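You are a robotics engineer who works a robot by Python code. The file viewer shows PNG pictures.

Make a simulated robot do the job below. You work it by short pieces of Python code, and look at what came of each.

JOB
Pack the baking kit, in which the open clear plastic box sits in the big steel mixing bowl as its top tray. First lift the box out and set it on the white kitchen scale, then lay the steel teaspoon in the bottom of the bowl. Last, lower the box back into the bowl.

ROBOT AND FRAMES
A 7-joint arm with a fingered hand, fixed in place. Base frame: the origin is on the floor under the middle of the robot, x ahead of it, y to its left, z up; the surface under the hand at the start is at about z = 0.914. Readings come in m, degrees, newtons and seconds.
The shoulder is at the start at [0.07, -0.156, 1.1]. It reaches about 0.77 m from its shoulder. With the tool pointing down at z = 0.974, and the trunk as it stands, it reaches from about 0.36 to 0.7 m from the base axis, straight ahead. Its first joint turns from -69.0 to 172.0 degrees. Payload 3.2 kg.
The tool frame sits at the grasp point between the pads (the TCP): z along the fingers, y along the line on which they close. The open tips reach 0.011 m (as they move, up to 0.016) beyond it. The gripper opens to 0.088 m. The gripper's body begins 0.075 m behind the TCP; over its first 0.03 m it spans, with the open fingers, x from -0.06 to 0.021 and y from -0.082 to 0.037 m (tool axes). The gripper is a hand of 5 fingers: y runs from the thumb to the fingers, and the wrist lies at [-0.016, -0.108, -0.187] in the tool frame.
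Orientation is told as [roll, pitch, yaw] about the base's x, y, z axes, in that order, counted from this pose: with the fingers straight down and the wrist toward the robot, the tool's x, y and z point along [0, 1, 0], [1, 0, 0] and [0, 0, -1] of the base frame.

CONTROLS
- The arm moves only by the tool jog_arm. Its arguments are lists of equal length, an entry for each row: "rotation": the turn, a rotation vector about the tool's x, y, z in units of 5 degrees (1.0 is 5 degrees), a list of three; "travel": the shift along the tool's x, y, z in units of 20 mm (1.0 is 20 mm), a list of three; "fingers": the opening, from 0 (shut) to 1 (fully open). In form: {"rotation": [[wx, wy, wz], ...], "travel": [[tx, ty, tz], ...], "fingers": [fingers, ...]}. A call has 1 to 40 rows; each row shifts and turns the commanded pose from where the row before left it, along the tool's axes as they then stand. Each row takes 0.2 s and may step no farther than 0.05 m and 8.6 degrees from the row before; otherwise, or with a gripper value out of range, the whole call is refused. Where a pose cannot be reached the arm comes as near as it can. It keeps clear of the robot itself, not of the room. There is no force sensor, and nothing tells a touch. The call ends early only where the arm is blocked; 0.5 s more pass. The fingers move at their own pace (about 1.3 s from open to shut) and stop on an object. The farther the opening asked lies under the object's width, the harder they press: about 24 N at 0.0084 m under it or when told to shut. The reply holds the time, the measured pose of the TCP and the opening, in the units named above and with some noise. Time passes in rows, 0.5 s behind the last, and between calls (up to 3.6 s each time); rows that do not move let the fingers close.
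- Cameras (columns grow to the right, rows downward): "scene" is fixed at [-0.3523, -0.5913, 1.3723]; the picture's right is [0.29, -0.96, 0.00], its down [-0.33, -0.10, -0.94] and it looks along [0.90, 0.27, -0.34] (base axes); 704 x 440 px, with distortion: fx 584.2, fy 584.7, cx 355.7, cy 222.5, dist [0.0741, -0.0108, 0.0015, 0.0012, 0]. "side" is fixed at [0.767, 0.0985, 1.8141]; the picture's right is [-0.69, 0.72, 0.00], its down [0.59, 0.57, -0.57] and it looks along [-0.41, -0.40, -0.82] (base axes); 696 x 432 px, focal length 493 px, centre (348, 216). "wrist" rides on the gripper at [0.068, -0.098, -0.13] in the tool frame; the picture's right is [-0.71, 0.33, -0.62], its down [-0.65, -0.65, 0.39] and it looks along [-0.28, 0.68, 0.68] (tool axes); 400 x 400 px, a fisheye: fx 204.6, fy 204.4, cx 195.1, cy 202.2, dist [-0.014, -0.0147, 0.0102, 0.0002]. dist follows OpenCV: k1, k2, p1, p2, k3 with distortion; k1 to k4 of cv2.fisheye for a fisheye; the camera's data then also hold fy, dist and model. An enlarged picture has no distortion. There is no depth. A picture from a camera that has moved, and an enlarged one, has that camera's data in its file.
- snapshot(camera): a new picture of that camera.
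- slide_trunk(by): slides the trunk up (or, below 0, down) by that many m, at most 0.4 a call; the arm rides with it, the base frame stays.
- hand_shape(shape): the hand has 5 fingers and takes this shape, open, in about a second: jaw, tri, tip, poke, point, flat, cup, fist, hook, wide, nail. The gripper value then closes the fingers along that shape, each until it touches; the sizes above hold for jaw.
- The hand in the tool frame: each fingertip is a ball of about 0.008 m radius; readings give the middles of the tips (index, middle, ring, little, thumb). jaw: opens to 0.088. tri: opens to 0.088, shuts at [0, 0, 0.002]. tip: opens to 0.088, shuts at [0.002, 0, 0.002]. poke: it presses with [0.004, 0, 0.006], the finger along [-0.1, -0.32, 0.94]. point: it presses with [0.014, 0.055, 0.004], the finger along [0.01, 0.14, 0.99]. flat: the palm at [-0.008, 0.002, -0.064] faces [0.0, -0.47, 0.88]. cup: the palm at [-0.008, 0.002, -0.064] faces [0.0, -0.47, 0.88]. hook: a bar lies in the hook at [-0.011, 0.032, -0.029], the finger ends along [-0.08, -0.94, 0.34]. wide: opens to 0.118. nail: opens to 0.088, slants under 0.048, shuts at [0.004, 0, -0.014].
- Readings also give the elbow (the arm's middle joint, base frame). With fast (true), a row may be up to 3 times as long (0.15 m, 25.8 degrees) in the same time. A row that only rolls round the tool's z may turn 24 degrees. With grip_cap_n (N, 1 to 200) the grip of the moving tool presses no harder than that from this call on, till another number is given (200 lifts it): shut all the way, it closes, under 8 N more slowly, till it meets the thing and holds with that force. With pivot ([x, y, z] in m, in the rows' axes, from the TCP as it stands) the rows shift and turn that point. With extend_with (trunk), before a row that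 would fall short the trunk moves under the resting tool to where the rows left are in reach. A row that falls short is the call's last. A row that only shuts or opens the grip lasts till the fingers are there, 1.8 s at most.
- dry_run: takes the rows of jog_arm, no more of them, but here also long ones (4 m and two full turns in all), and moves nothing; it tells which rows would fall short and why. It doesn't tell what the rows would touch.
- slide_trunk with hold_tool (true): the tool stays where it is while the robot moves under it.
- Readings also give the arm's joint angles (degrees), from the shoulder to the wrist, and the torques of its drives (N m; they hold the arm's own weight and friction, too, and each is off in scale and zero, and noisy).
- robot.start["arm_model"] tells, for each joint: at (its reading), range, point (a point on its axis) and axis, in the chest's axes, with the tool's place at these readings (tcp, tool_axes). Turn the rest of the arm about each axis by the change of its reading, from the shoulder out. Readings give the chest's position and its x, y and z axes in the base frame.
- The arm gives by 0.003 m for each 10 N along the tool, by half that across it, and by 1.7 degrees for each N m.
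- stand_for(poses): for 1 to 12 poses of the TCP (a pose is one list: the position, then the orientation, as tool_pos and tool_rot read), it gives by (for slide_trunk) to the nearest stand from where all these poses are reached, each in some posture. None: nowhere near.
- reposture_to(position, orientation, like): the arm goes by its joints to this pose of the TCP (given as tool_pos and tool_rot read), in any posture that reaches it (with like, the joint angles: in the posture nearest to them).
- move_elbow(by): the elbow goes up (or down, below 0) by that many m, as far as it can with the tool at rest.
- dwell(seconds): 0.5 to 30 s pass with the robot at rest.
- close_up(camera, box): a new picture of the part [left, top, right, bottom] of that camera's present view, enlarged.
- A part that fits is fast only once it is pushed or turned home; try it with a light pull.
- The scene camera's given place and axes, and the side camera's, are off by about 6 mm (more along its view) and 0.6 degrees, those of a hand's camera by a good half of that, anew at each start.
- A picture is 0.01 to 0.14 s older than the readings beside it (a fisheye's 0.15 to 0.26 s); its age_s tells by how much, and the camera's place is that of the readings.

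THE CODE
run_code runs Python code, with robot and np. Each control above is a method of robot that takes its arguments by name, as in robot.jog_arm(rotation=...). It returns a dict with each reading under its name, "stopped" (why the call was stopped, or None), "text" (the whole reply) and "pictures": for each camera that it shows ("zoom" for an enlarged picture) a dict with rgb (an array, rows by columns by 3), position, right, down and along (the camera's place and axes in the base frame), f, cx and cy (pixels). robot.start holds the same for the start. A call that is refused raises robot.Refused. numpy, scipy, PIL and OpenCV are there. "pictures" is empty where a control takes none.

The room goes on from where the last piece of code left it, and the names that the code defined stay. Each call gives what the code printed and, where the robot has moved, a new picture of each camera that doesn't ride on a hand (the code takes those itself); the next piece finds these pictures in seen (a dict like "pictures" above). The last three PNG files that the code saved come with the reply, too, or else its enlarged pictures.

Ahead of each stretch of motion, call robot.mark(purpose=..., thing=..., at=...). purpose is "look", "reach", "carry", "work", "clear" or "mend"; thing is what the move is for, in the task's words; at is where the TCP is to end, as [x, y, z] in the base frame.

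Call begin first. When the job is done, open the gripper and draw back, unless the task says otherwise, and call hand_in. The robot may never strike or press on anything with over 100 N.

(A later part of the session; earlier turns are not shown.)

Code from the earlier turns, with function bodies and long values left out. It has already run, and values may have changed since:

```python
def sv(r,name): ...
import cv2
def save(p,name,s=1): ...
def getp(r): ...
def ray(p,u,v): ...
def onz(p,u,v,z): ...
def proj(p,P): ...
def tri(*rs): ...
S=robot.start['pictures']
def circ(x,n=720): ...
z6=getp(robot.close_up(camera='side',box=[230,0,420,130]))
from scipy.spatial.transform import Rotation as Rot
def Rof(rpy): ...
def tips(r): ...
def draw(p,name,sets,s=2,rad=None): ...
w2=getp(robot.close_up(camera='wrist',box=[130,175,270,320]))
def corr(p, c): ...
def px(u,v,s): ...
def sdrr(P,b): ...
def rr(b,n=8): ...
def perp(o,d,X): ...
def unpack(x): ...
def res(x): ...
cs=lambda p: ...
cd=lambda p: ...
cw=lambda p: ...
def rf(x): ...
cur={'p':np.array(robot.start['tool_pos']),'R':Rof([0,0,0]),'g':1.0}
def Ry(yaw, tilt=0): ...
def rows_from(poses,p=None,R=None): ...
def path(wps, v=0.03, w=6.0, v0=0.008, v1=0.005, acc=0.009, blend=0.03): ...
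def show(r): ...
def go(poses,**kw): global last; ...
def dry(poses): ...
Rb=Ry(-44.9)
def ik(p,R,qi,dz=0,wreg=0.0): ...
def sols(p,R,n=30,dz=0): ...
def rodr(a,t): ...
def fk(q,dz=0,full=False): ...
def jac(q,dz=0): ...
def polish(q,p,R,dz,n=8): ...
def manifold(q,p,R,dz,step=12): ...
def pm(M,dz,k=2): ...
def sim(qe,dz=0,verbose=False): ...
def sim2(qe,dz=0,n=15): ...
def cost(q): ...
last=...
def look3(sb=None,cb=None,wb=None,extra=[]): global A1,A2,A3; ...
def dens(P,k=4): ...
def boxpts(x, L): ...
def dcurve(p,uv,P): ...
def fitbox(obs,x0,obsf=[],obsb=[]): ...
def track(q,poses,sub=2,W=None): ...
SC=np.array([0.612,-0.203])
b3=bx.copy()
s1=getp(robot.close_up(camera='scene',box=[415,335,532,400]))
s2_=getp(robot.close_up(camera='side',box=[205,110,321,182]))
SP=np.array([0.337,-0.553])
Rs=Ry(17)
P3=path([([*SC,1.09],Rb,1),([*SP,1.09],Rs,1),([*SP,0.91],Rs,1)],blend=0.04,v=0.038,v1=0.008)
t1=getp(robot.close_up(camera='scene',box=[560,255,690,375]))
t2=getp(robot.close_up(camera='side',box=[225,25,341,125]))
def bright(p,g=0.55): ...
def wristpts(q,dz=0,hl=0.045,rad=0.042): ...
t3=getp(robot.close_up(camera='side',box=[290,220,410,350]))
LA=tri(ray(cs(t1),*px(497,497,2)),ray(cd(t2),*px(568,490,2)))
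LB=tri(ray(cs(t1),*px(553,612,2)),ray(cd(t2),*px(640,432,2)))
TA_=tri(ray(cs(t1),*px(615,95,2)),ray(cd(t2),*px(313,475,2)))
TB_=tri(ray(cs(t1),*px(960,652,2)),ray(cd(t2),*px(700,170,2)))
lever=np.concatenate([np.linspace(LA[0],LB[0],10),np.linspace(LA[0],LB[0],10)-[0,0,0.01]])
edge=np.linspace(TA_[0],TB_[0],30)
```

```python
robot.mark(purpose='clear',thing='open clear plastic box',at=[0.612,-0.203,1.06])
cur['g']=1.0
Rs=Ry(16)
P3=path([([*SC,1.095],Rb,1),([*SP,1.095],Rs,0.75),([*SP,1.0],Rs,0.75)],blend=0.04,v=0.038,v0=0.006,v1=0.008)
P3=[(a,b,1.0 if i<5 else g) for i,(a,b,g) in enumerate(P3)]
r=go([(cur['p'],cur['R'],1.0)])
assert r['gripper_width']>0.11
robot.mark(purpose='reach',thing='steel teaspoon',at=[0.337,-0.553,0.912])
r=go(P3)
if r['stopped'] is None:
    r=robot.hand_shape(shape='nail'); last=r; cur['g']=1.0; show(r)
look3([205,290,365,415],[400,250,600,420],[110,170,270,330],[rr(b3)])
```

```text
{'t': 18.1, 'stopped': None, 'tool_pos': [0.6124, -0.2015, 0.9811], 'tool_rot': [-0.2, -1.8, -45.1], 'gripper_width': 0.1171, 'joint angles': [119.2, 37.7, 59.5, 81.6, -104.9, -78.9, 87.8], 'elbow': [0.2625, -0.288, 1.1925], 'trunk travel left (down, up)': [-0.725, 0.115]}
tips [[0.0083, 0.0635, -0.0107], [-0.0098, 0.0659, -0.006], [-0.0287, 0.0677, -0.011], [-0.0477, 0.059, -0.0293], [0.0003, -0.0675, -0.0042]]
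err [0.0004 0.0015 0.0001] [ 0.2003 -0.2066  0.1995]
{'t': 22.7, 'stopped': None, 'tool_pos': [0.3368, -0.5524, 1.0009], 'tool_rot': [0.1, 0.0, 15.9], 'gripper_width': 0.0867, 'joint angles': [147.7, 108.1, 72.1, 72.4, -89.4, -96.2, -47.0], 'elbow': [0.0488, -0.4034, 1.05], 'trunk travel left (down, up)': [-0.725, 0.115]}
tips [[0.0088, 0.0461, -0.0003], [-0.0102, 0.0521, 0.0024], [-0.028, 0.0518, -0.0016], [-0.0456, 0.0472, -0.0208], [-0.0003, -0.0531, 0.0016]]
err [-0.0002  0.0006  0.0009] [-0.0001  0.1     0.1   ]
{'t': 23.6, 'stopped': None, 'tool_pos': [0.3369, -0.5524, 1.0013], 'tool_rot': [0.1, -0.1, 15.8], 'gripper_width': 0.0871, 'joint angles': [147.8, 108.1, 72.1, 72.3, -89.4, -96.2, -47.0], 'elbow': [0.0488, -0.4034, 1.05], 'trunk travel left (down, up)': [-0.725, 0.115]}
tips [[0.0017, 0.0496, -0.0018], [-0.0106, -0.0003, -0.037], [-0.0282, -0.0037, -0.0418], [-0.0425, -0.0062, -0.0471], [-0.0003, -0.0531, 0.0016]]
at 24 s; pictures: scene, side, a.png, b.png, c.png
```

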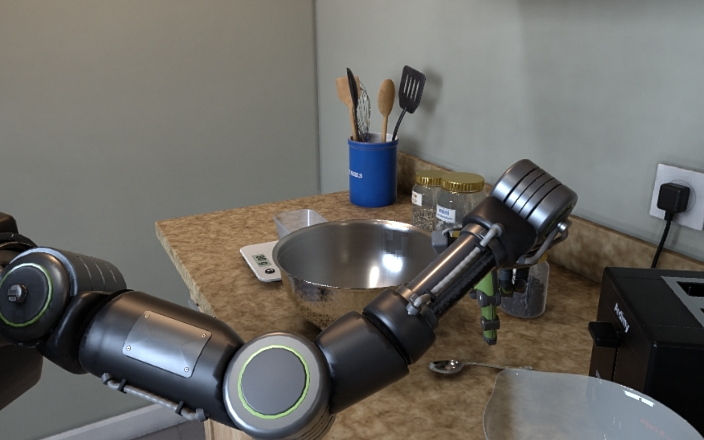

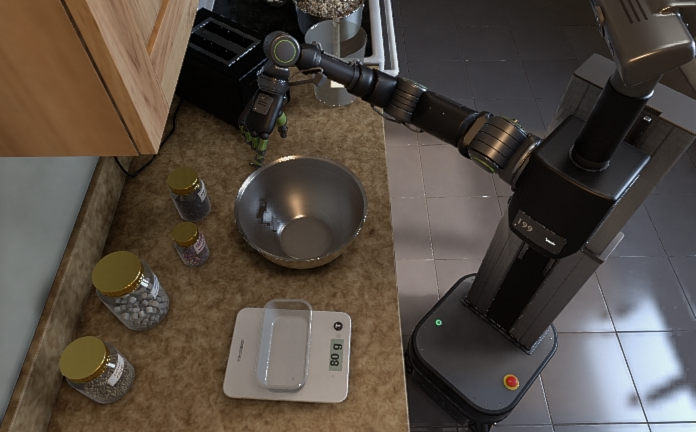

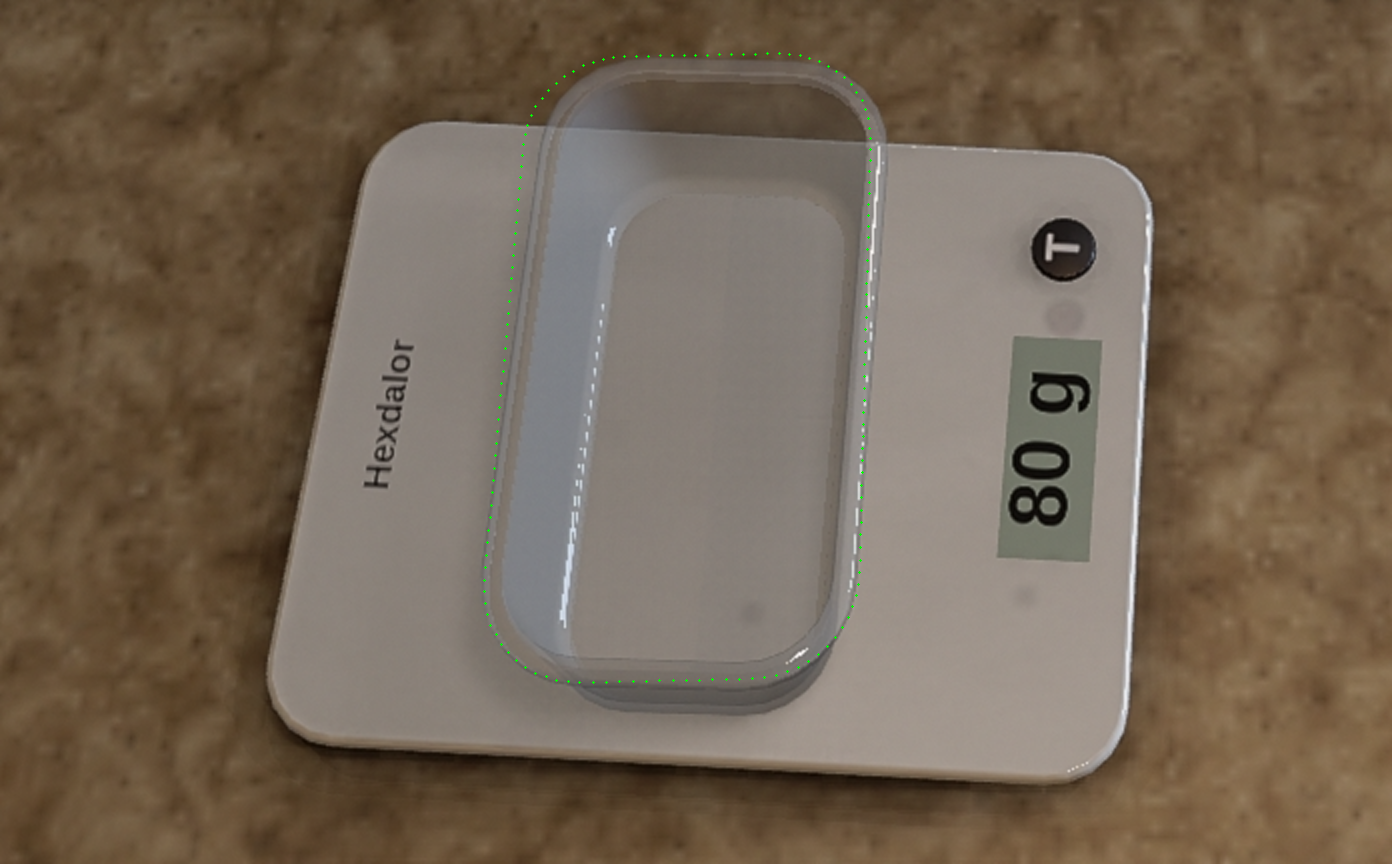

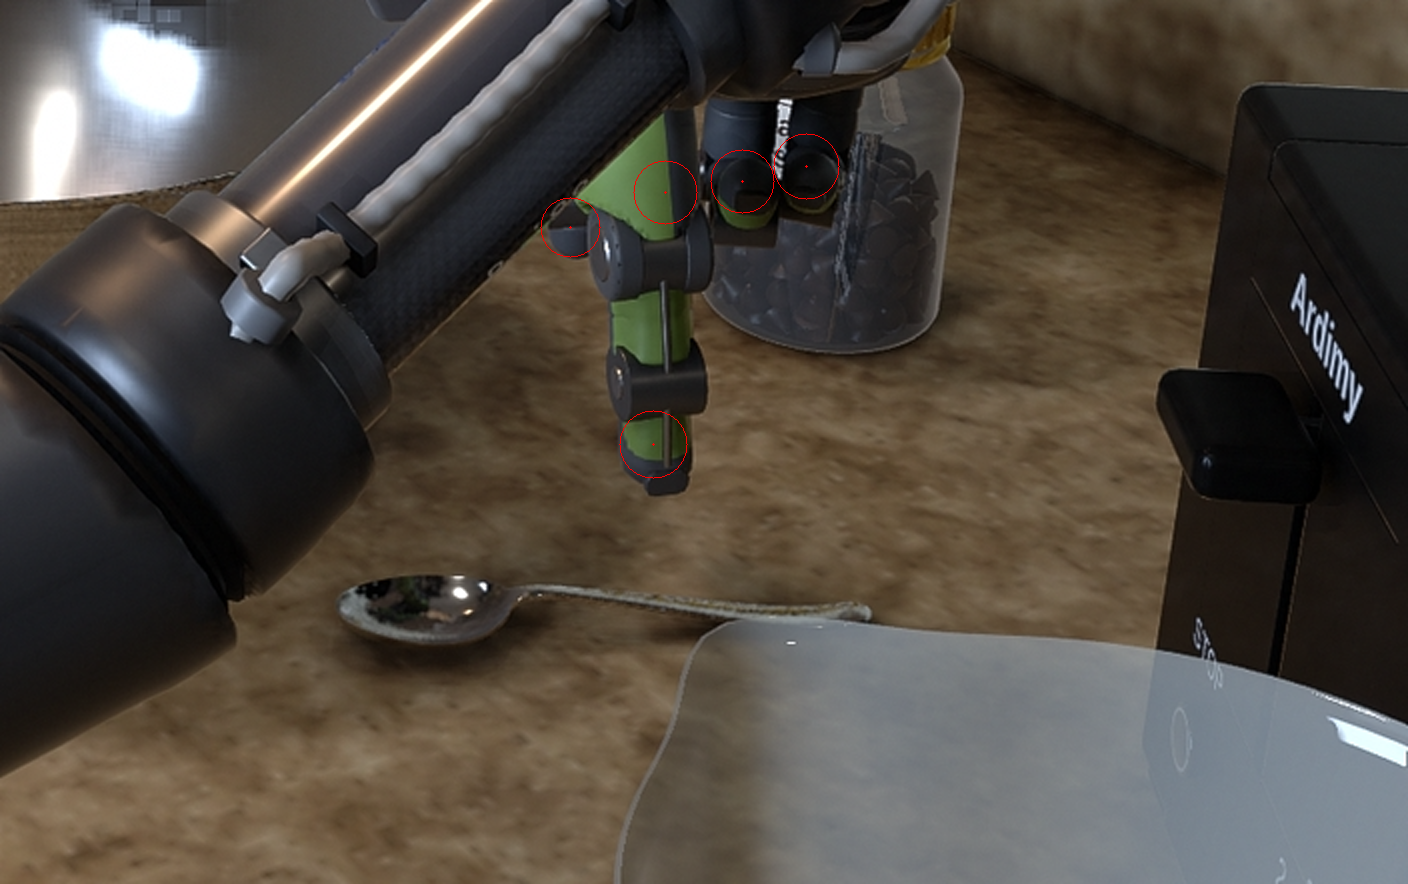

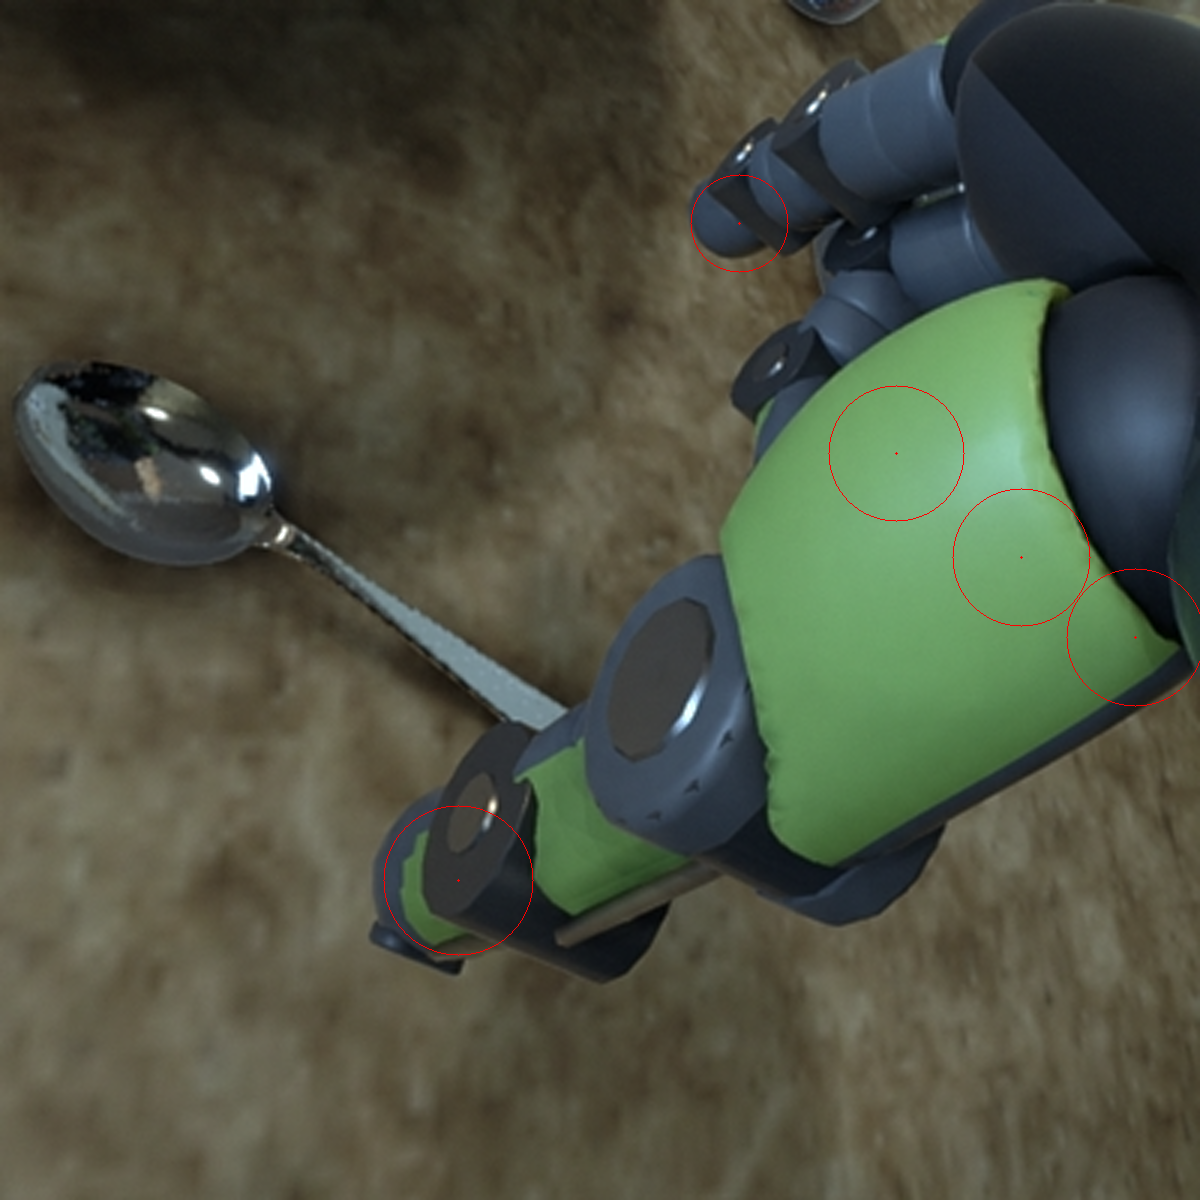

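```python
WS1=A3; BOXS=A1
print('neck',tri(ray(cw(WS1),*px(283,530,3)),ray(cs(s1),*px(597,393,2))))
print('tip',tri(ray(cw(WS1),*px(24,385,3)),ray(cs(s1),*px(166,422,2))))
print('end',tri(ray(cd(s2_),*px(532,644,2)),ray(cs(s1),*px(1400,437,2))))
print('bowl c',tri(ray(cw(WS1),*px(146,458,3)),ray(cs(s1),*px(375,437,2)),ray(cw(w2),*px(213,893,3))))
for z in (0.918,0.922,0.925):
    print(z,[onz(cw(WS1),*px(*a,3),z)[:2] for a in [(24,385),(283,530),(360,588),(450,652),(530,712)]])
    print('   ',[onz(cs(s1),*px(*a,2),z)[:2] for a in [(166,422),(597,393),(750,398),(950,420),(1150,440),(1400,437)]])
    print('   ',[onz(cd(s2_),*px(*a,2),z)[:2] for a in [(532,644),(600,665),(665,683)]])
# counter height by matching texture between cameras
def ortho(p,cx,cy,z,half=0.05,n=200):
    g=np.linspace(-half,half,n); X,Y=np.meshgrid(cx+g,cy+g); uv=proj(p,np.stack([X.ravel(),Y.ravel(),np.full(X.size,z)],1)).astype(np.float32)
    im=cv2.remap(cv2.cvtColor(p['rgb'],cv2.COLOR_RGB2GRAY).astype(np.float32),uv[:,0].reshape(n,n),uv[:,1].reshape(n,n),cv2.INTER_LINEAR)
    return cv2.GaussianBlur(im,(0,0),2.5)-cv2.GaussianBlur(im,(0,0),14)
wn=getp(robot.close_up(camera='wrist',box=[70,190,240,360])); sn=getp(robot.close_up(camera='scene',box=[390,330,540,430])); dn=getp(robot.close_up(camera='side',box=[280,100,390,170]))
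for c in ((0.275,-0.52),(0.27,-0.50),(0.37,-0.55)):
  for z in (0.908,0.911,0.914,0.917,0.92):
    a=ortho(cw(wn),*c,z,0.022,110); b=ortho(cs(sn),*c,z,0.03,150); m=cv2.matchTemplate(b,a,cv2.TM_CCOEFF_NORMED); _,mx,_,loc=cv2.minMaxLoc(m); print(c,z,round(mx,2),(np.array(loc)-20)*0.4)
```

```text
neck (array([ 0.3309, -0.5354,  0.925 ]), [0.0005, 0.0005])
tip (array([ 0.312 , -0.4909,  0.9252]), [0.0003, 0.0003])
end (array([ 0.3583, -0.6214,  0.9177]), [0.0003, 0.0003])
bowl c (array([ 0.3184, -0.5125,  0.9241]), [0.0023, 0.001, 0.0015])
0.918 [array([ 0.3148, -0.4898]), array([ 0.3341, -0.5357]), array([ 0.3388, -0.553 ]), array([ 0.345 , -0.5736]), array([ 0.3504, -0.5933])]
    [array([ 0.3227, -0.4895]), array([ 0.3418, -0.535 ]), array([ 0.3456, -0.5516]), array([ 0.3475, -0.5734]), array([ 0.3498, -0.595 ]), array([ 0.3581, -0.6216])]
    [array([ 0.3584, -0.6207]), array([ 0.3525, -0.6066]), array([ 0.3466, -0.5936])]
0.922 [array([ 0.3132, -0.4902]), array([ 0.3322, -0.5353]), array([ 0.3368, -0.5522]), array([ 0.3428, -0.5724]), array([ 0.3481, -0.5918])]
    [array([ 0.3167, -0.4904]), array([ 0.3357, -0.5355]), array([ 0.3395, -0.552 ]), array([ 0.3413, -0.5736]), array([ 0.3436, -0.595 ]), array([ 0.3518, -0.6214])]
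    [array([ 0.3602, -0.6175]), array([ 0.3544, -0.6034]), array([ 0.3485, -0.5905])]
0.925 [array([ 0.312 , -0.4906]), array([ 0.3307, -0.535 ]), array([ 0.3353, -0.5516]), array([ 0.3412, -0.5716]), array([ 0.3464, -0.5906])]
    [array([ 0.3123, -0.4911]), array([ 0.3311, -0.5359]), array([ 0.3349, -0.5522]), array([ 0.3367, -0.5737]), array([ 0.3389, -0.595 ]), array([ 0.3472, -0.6212])]
    [array([ 0.3616, -0.6151]), array([ 0.3558, -0.6011]), array([ 0.3499, -0.5882])]
(0.275, -0.52) 0.908 0.96 [5.2 0. ]
(0.275, -0.52) 0.911 0.95 [ 1.6 -0.4]
(0.275, -0.52) 0.914 0.93 [-2.  -1.2]
(0.275, -0.52) 0.917 0.92 [-5.6 -1.6]
(0.275, -0.52) 0.92 0.86 [-8.  -2.4]
(0.27, -0.5) 0.908 0.98 [ 5.2 -0.4]
(0.27, -0.5) 0.911 0.98 [ 1.6 -0.8]
(0.27, -0.5) 0.914 0.97 [-2.  -1.2]
(0.27, -0.5) 0.917 0.97 [-5.6 -1.6]
(0.27, -0.5) 0.92 0.93 [-8. -2.]
(0.37, -0.55) 0.908 0.42 [3.2 0.4]
(0.37, -0.55) 0.911 0.44 [ 0.4 -0.4]
(0.37, -0.55) 0.914 0.48 [-2.8 -1.2]
(0.37, -0.55) 0.917 0.5 [-5.2 -2. ]
(0.37, -0.55) 0.92 0.5 [-8.  -2.8]
at 24 s; pictures: 057_zoom.png, 058_zoom.png, 059_zoom.png
```

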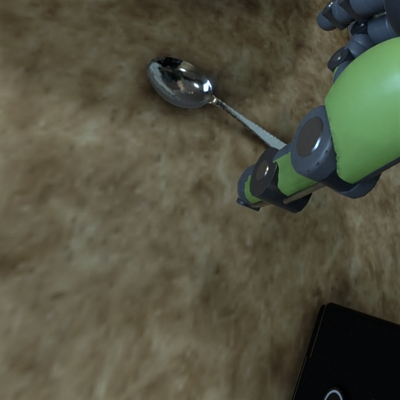

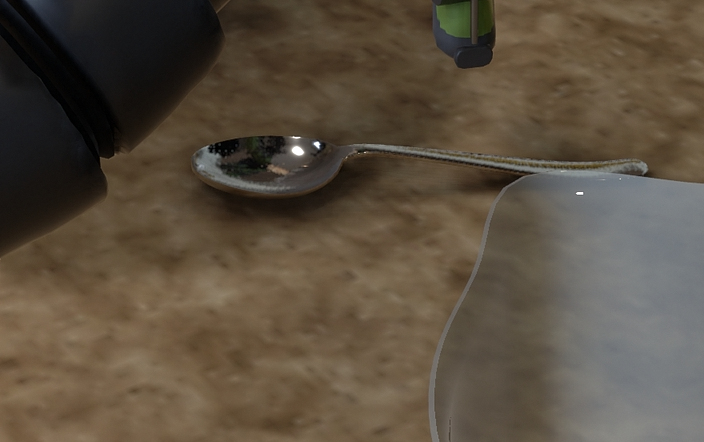

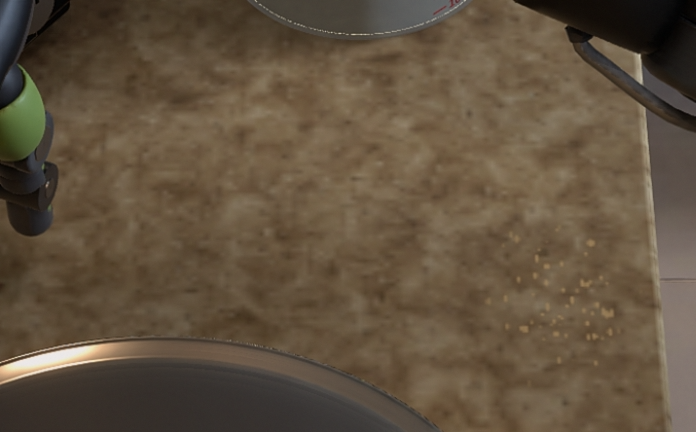

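```python
Rs=Ry(17.5); SP=np.array([0.3352,-0.5518])
robot.mark(purpose='reach',thing='steel teaspoon',at=[0.335,-0.552,0.911])
cur['g']=0.21
P4=path([([*SP,0.94],Rs,0.21)],v=0.013,v0=0.006,v1=0.005,acc=0.005)
r=go(P4,grip_cap_n=5)
spoon=np.array([[0.312,-0.491,0.925],[0.331,-0.535,0.925],[0.3352,-0.552,0.925],[0.3425,-0.572,0.921],[0.35,-0.593,0.917],[0.358,-0.621,0.918],[0.334,-0.548,0.925]])
look3([225,100,341,182],[420,300,560,400],[140,190,240,290],[spoon])
```

```text
{'t': 25.5, 'stopped': None, 'tool_pos': [0.3352, -0.5524, 0.939], 'tool_rot': [-0.1, -0.1, 17.4], 'gripper_width': 0.0209, 'joint angles': [145.4, 114.3, 67.3, 75.2, -88.4, -89.6, -51.8], 'elbow': [0.0354, -0.3932, 1.0289], 'trunk travel left (down, up)': [-0.725, 0.115]}
tips [[0.0042, 0.0169, -0.0136], [-0.0099, -0.0006, -0.0406], [-0.0279, -0.0042, -0.0475], [-0.0427, -0.0062, -0.053], [0.0031, -0.0204, -0.0124]]
err [-0.     -0.0006 -0.001 ] [-0.0999 -0.1001  0.1001]
at 26 s; pictures: scene, side, a.png, b.png, c.png
```

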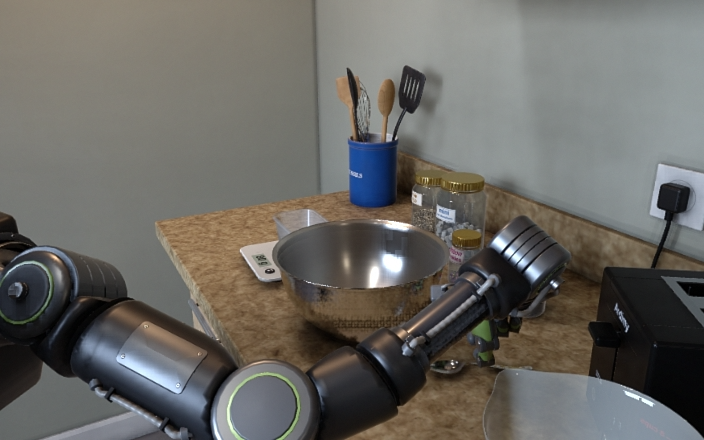

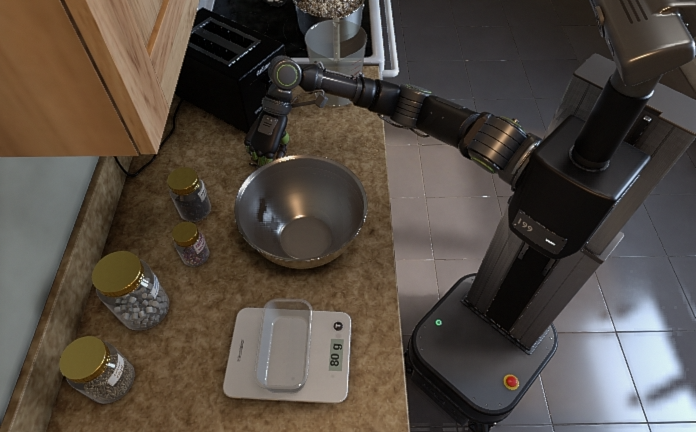

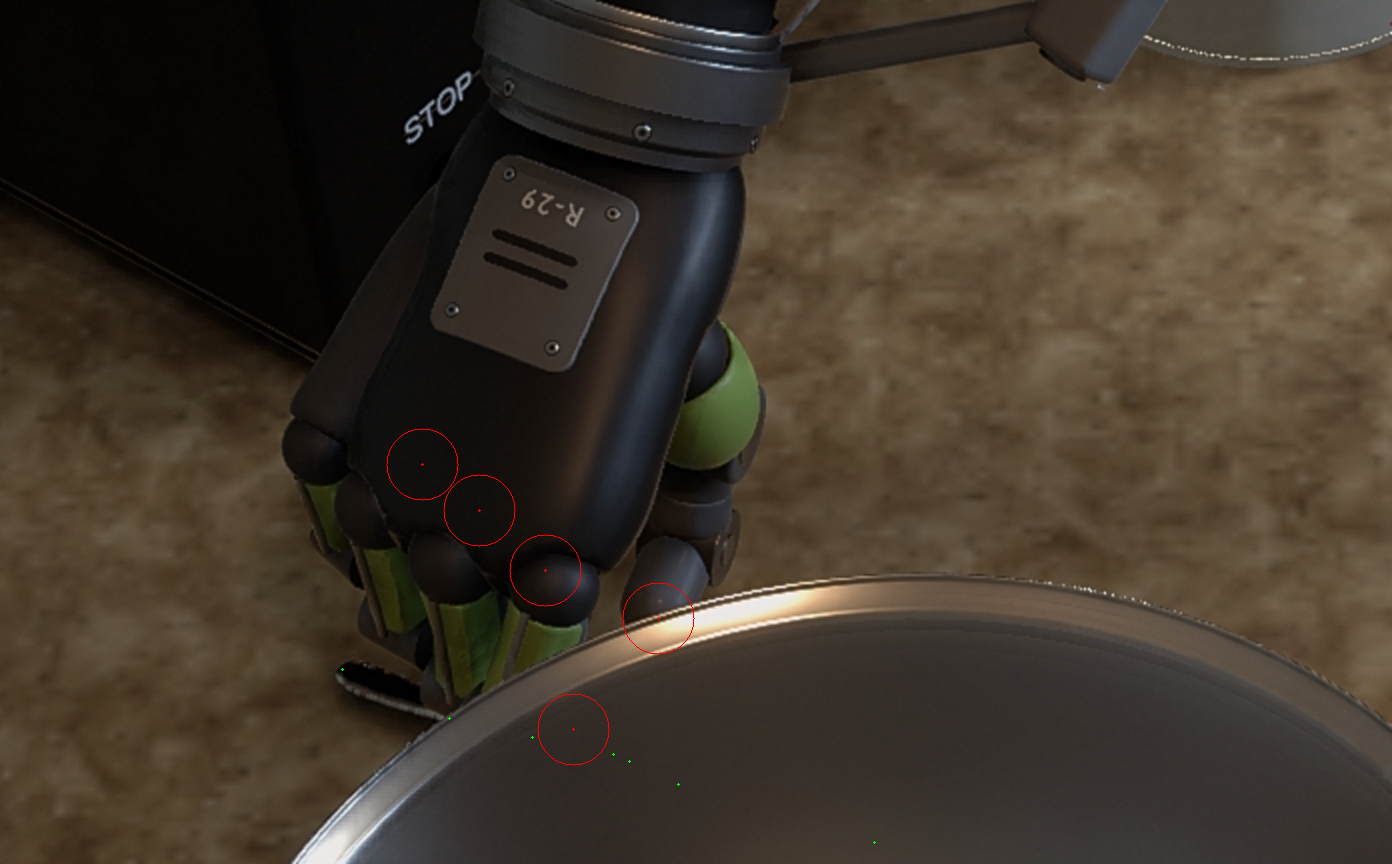

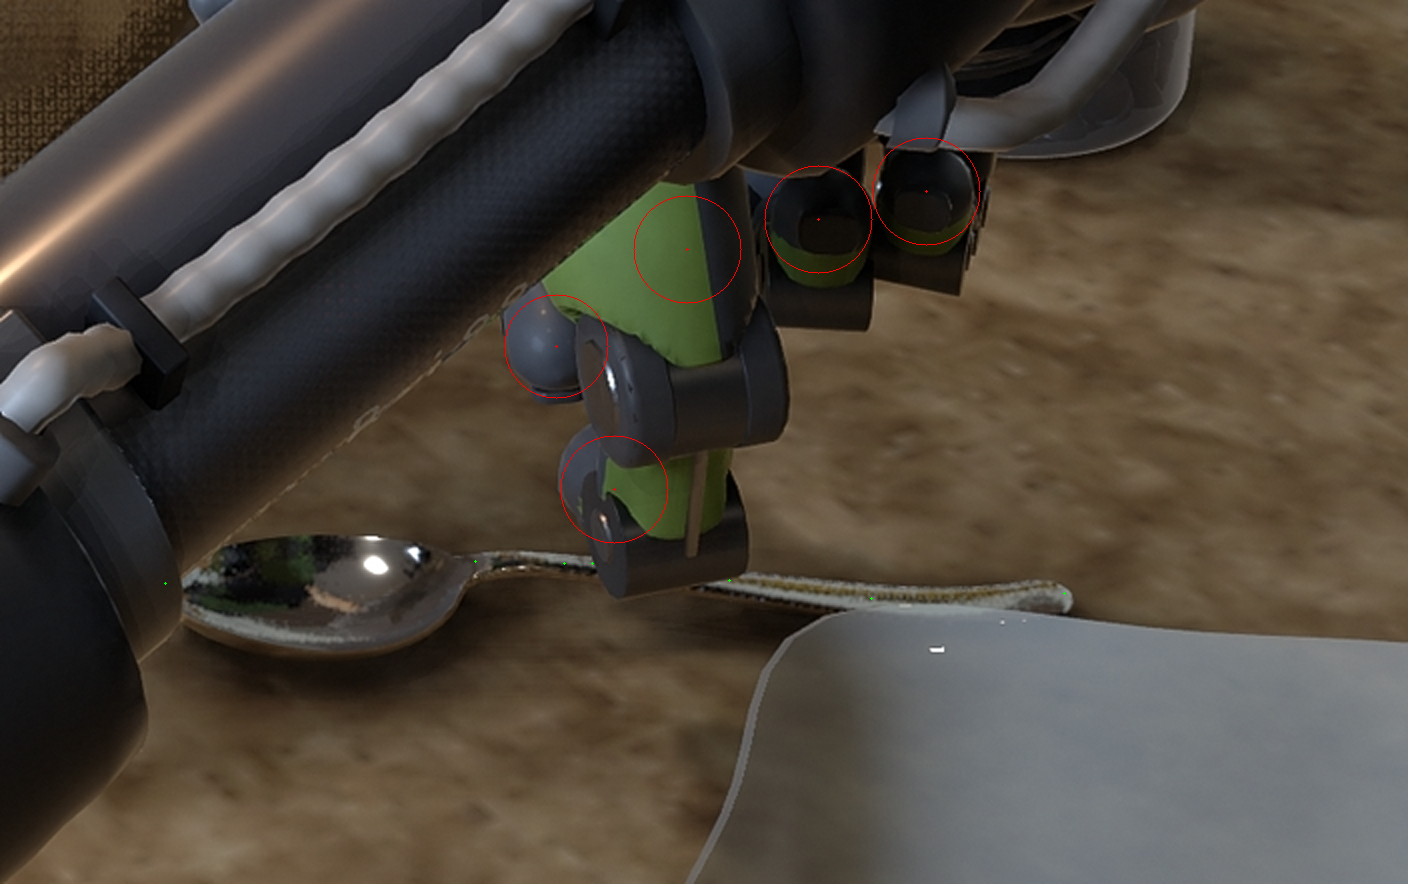

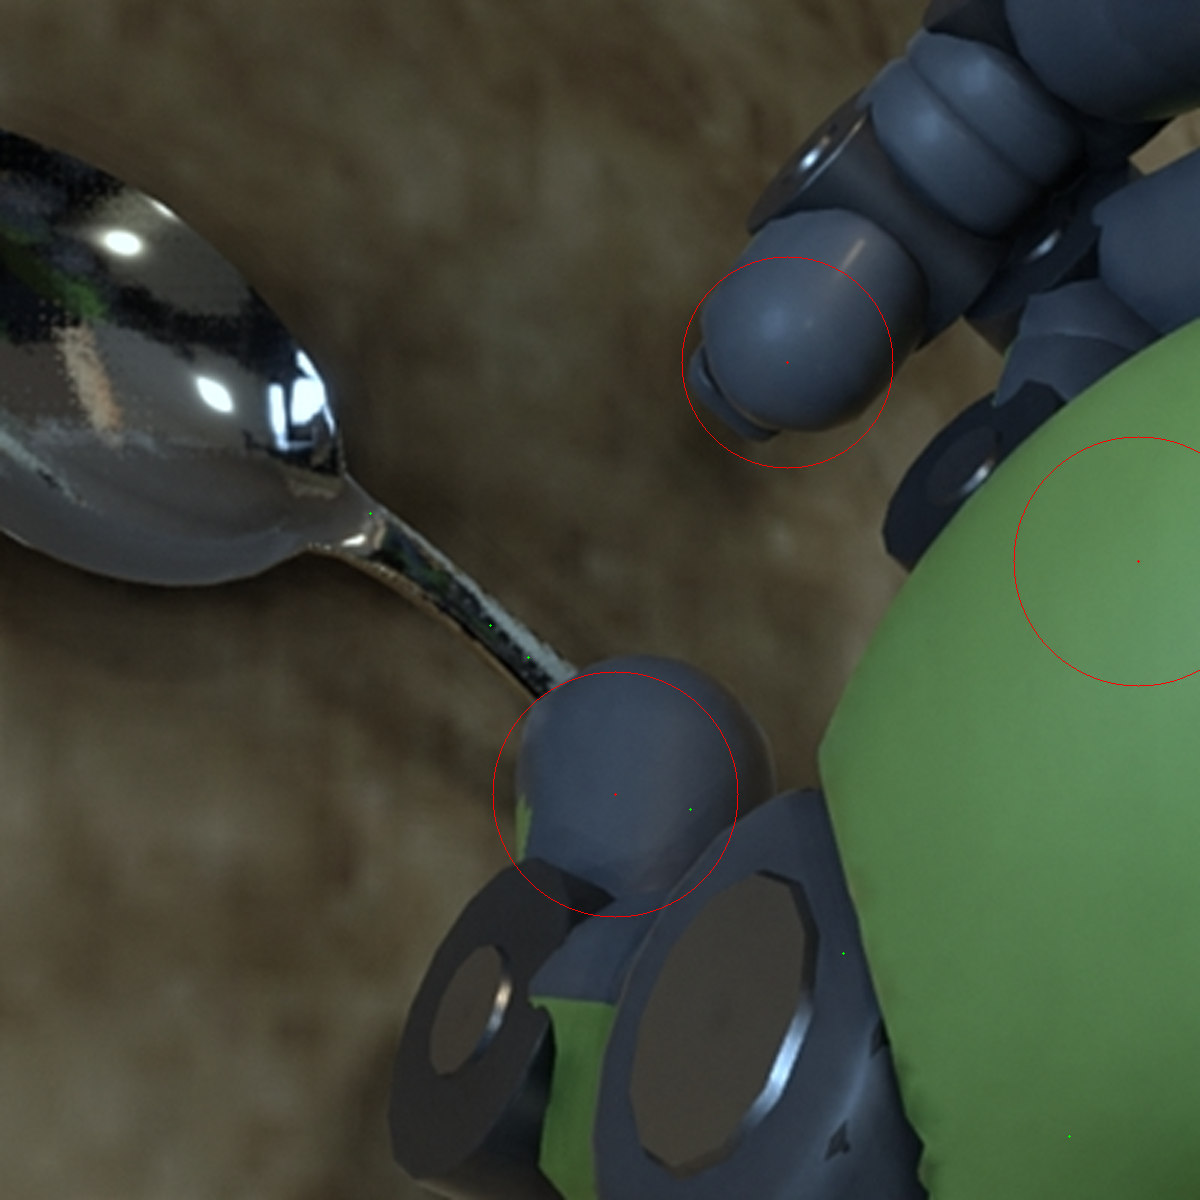

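```python
P5=path([([*SP,0.9105],Rs,0.21)],v=0.01,v0=0.006,v1=0.003,acc=0.004)
r=go(P5+[(P5[-1][0],Rs,0.21),(P5[-1][0],Rs,0.0)],grip_cap_n=5)
print(r['joint torques'])
look3([225,100,341,182],[420,300,560,400],[120,170,260,310],[spoon])
```

```text
{'t': 28.6, 'stopped': None, 'tool_pos': [0.3362, -0.5518, 0.9109], 'tool_rot': [-0.1, -0.1, 17.4], 'gripper_width': 0.0002, 'joint angles': [144.5, 116.4, 64.2, 75.4, -87.9, -85.8, -53.8], 'elbow': [0.0285, -0.3904, 1.0201], 'trunk travel left (down, up)': [-0.725, 0.115]}
tips [[0.0057, 0.0075, -0.016], [-0.0096, -0.0003, -0.0451], [-0.0273, -0.0048, -0.0506], [-0.042, -0.0061, -0.0561], [0.0022, -0.0106, -0.0127]]
err [0.001  0.     0.0004] [-0.0999 -0.1001  0.1001]
[3.09, -10.49, 5.54, 2.74, 0.65, 0.45, 0.01]
at 29 s; pictures: scene, side, a.png, b.png, c.png
```

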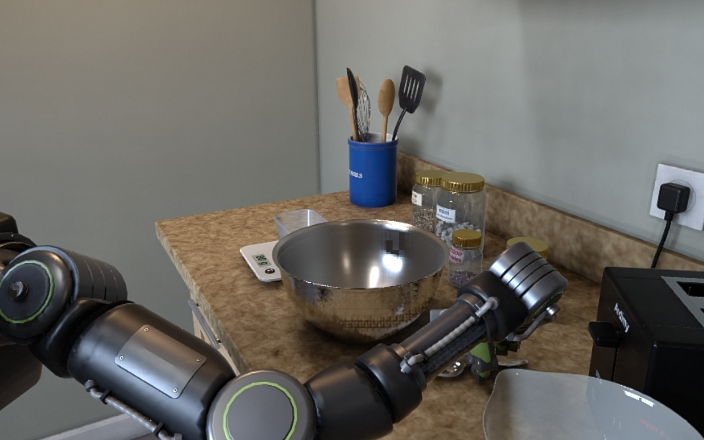

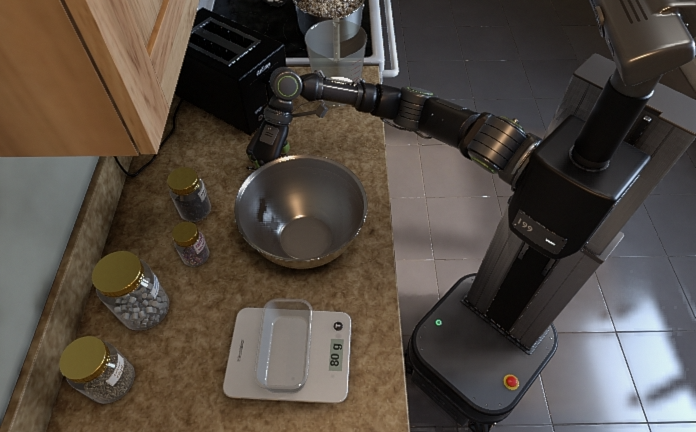

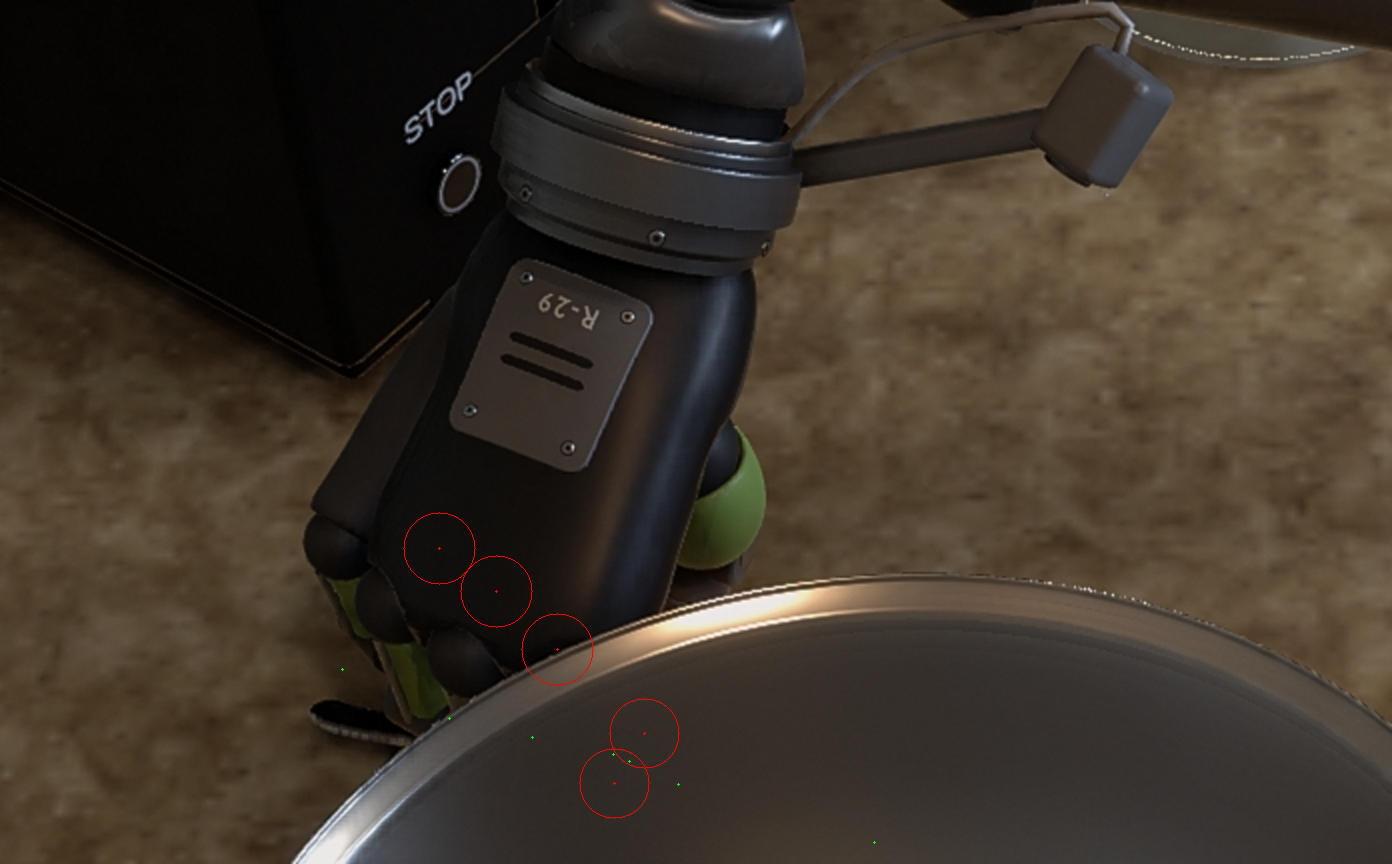

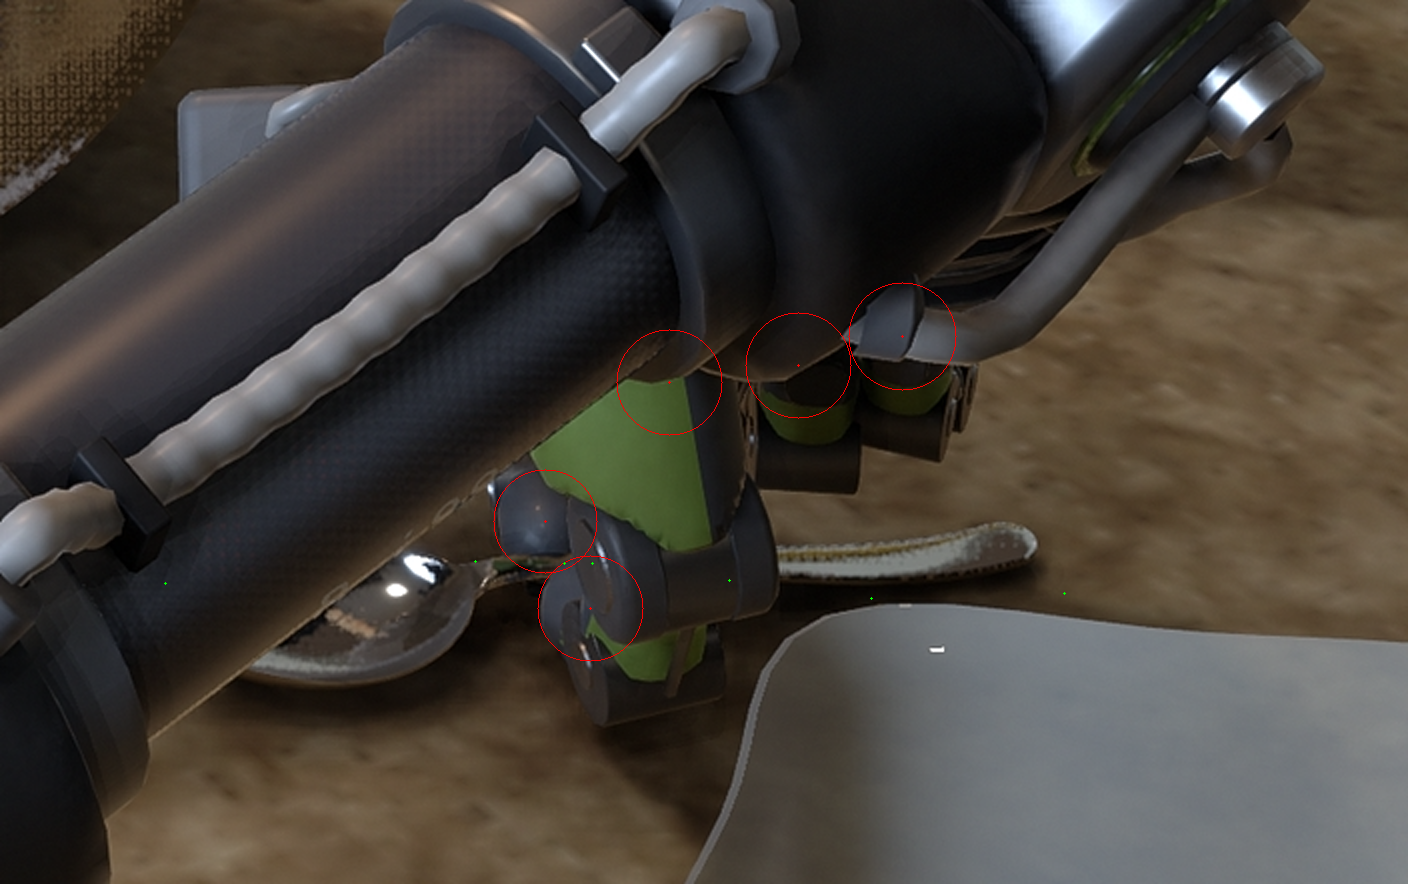

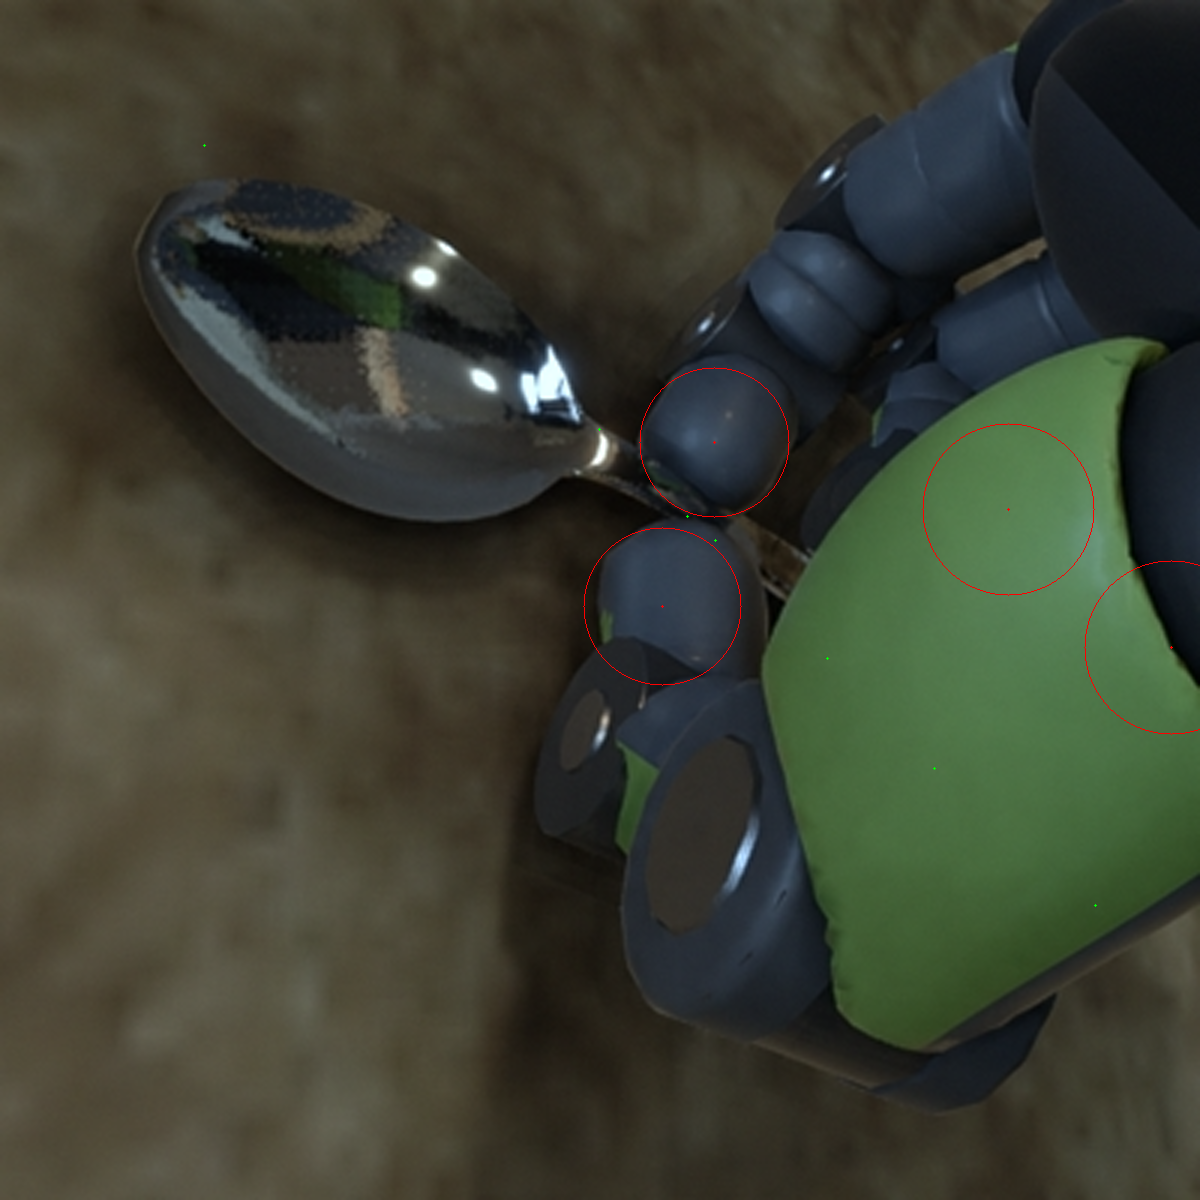

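```python
robot.mark(purpose='carry',thing='steel teaspoon',at=[0.41,-0.369,0.925])
r=go(path([([*SP,0.95],Rs,0.0)],v=0.008,v0=0.005,v1=0.008,acc=0.003))
look3([225,100,341,182],[410,290,560,400],[110,160,270,320],[])
```

```text
{'t': 30.2, 'stopped': None, 'tool_pos': [0.3347, -0.5521, 0.9493], 'tool_rot': [-0.2, -0.1, 17.4], 'gripper_width': 0.0002, 'joint angles': [146.7, 114.0, 67.7, 75.2, -89.2, -91.0, -51.3], 'elbow': [0.0382, -0.3918, 1.0324], 'trunk travel left (down, up)': [-0.725, 0.115]}
tips [[0.0056, 0.0062, -0.0143], [-0.0105, 0.0009, -0.0482], [-0.0271, -0.0027, -0.0542], [-0.0416, -0.0055, -0.059], [0.0009, -0.0102, -0.0138]]
err [-0.0005 -0.0003 -0.0007] [-0.0998 -0.2001  0.1002]
at 30 s; pictures: scene, side, a.png, b.png, c.png
```

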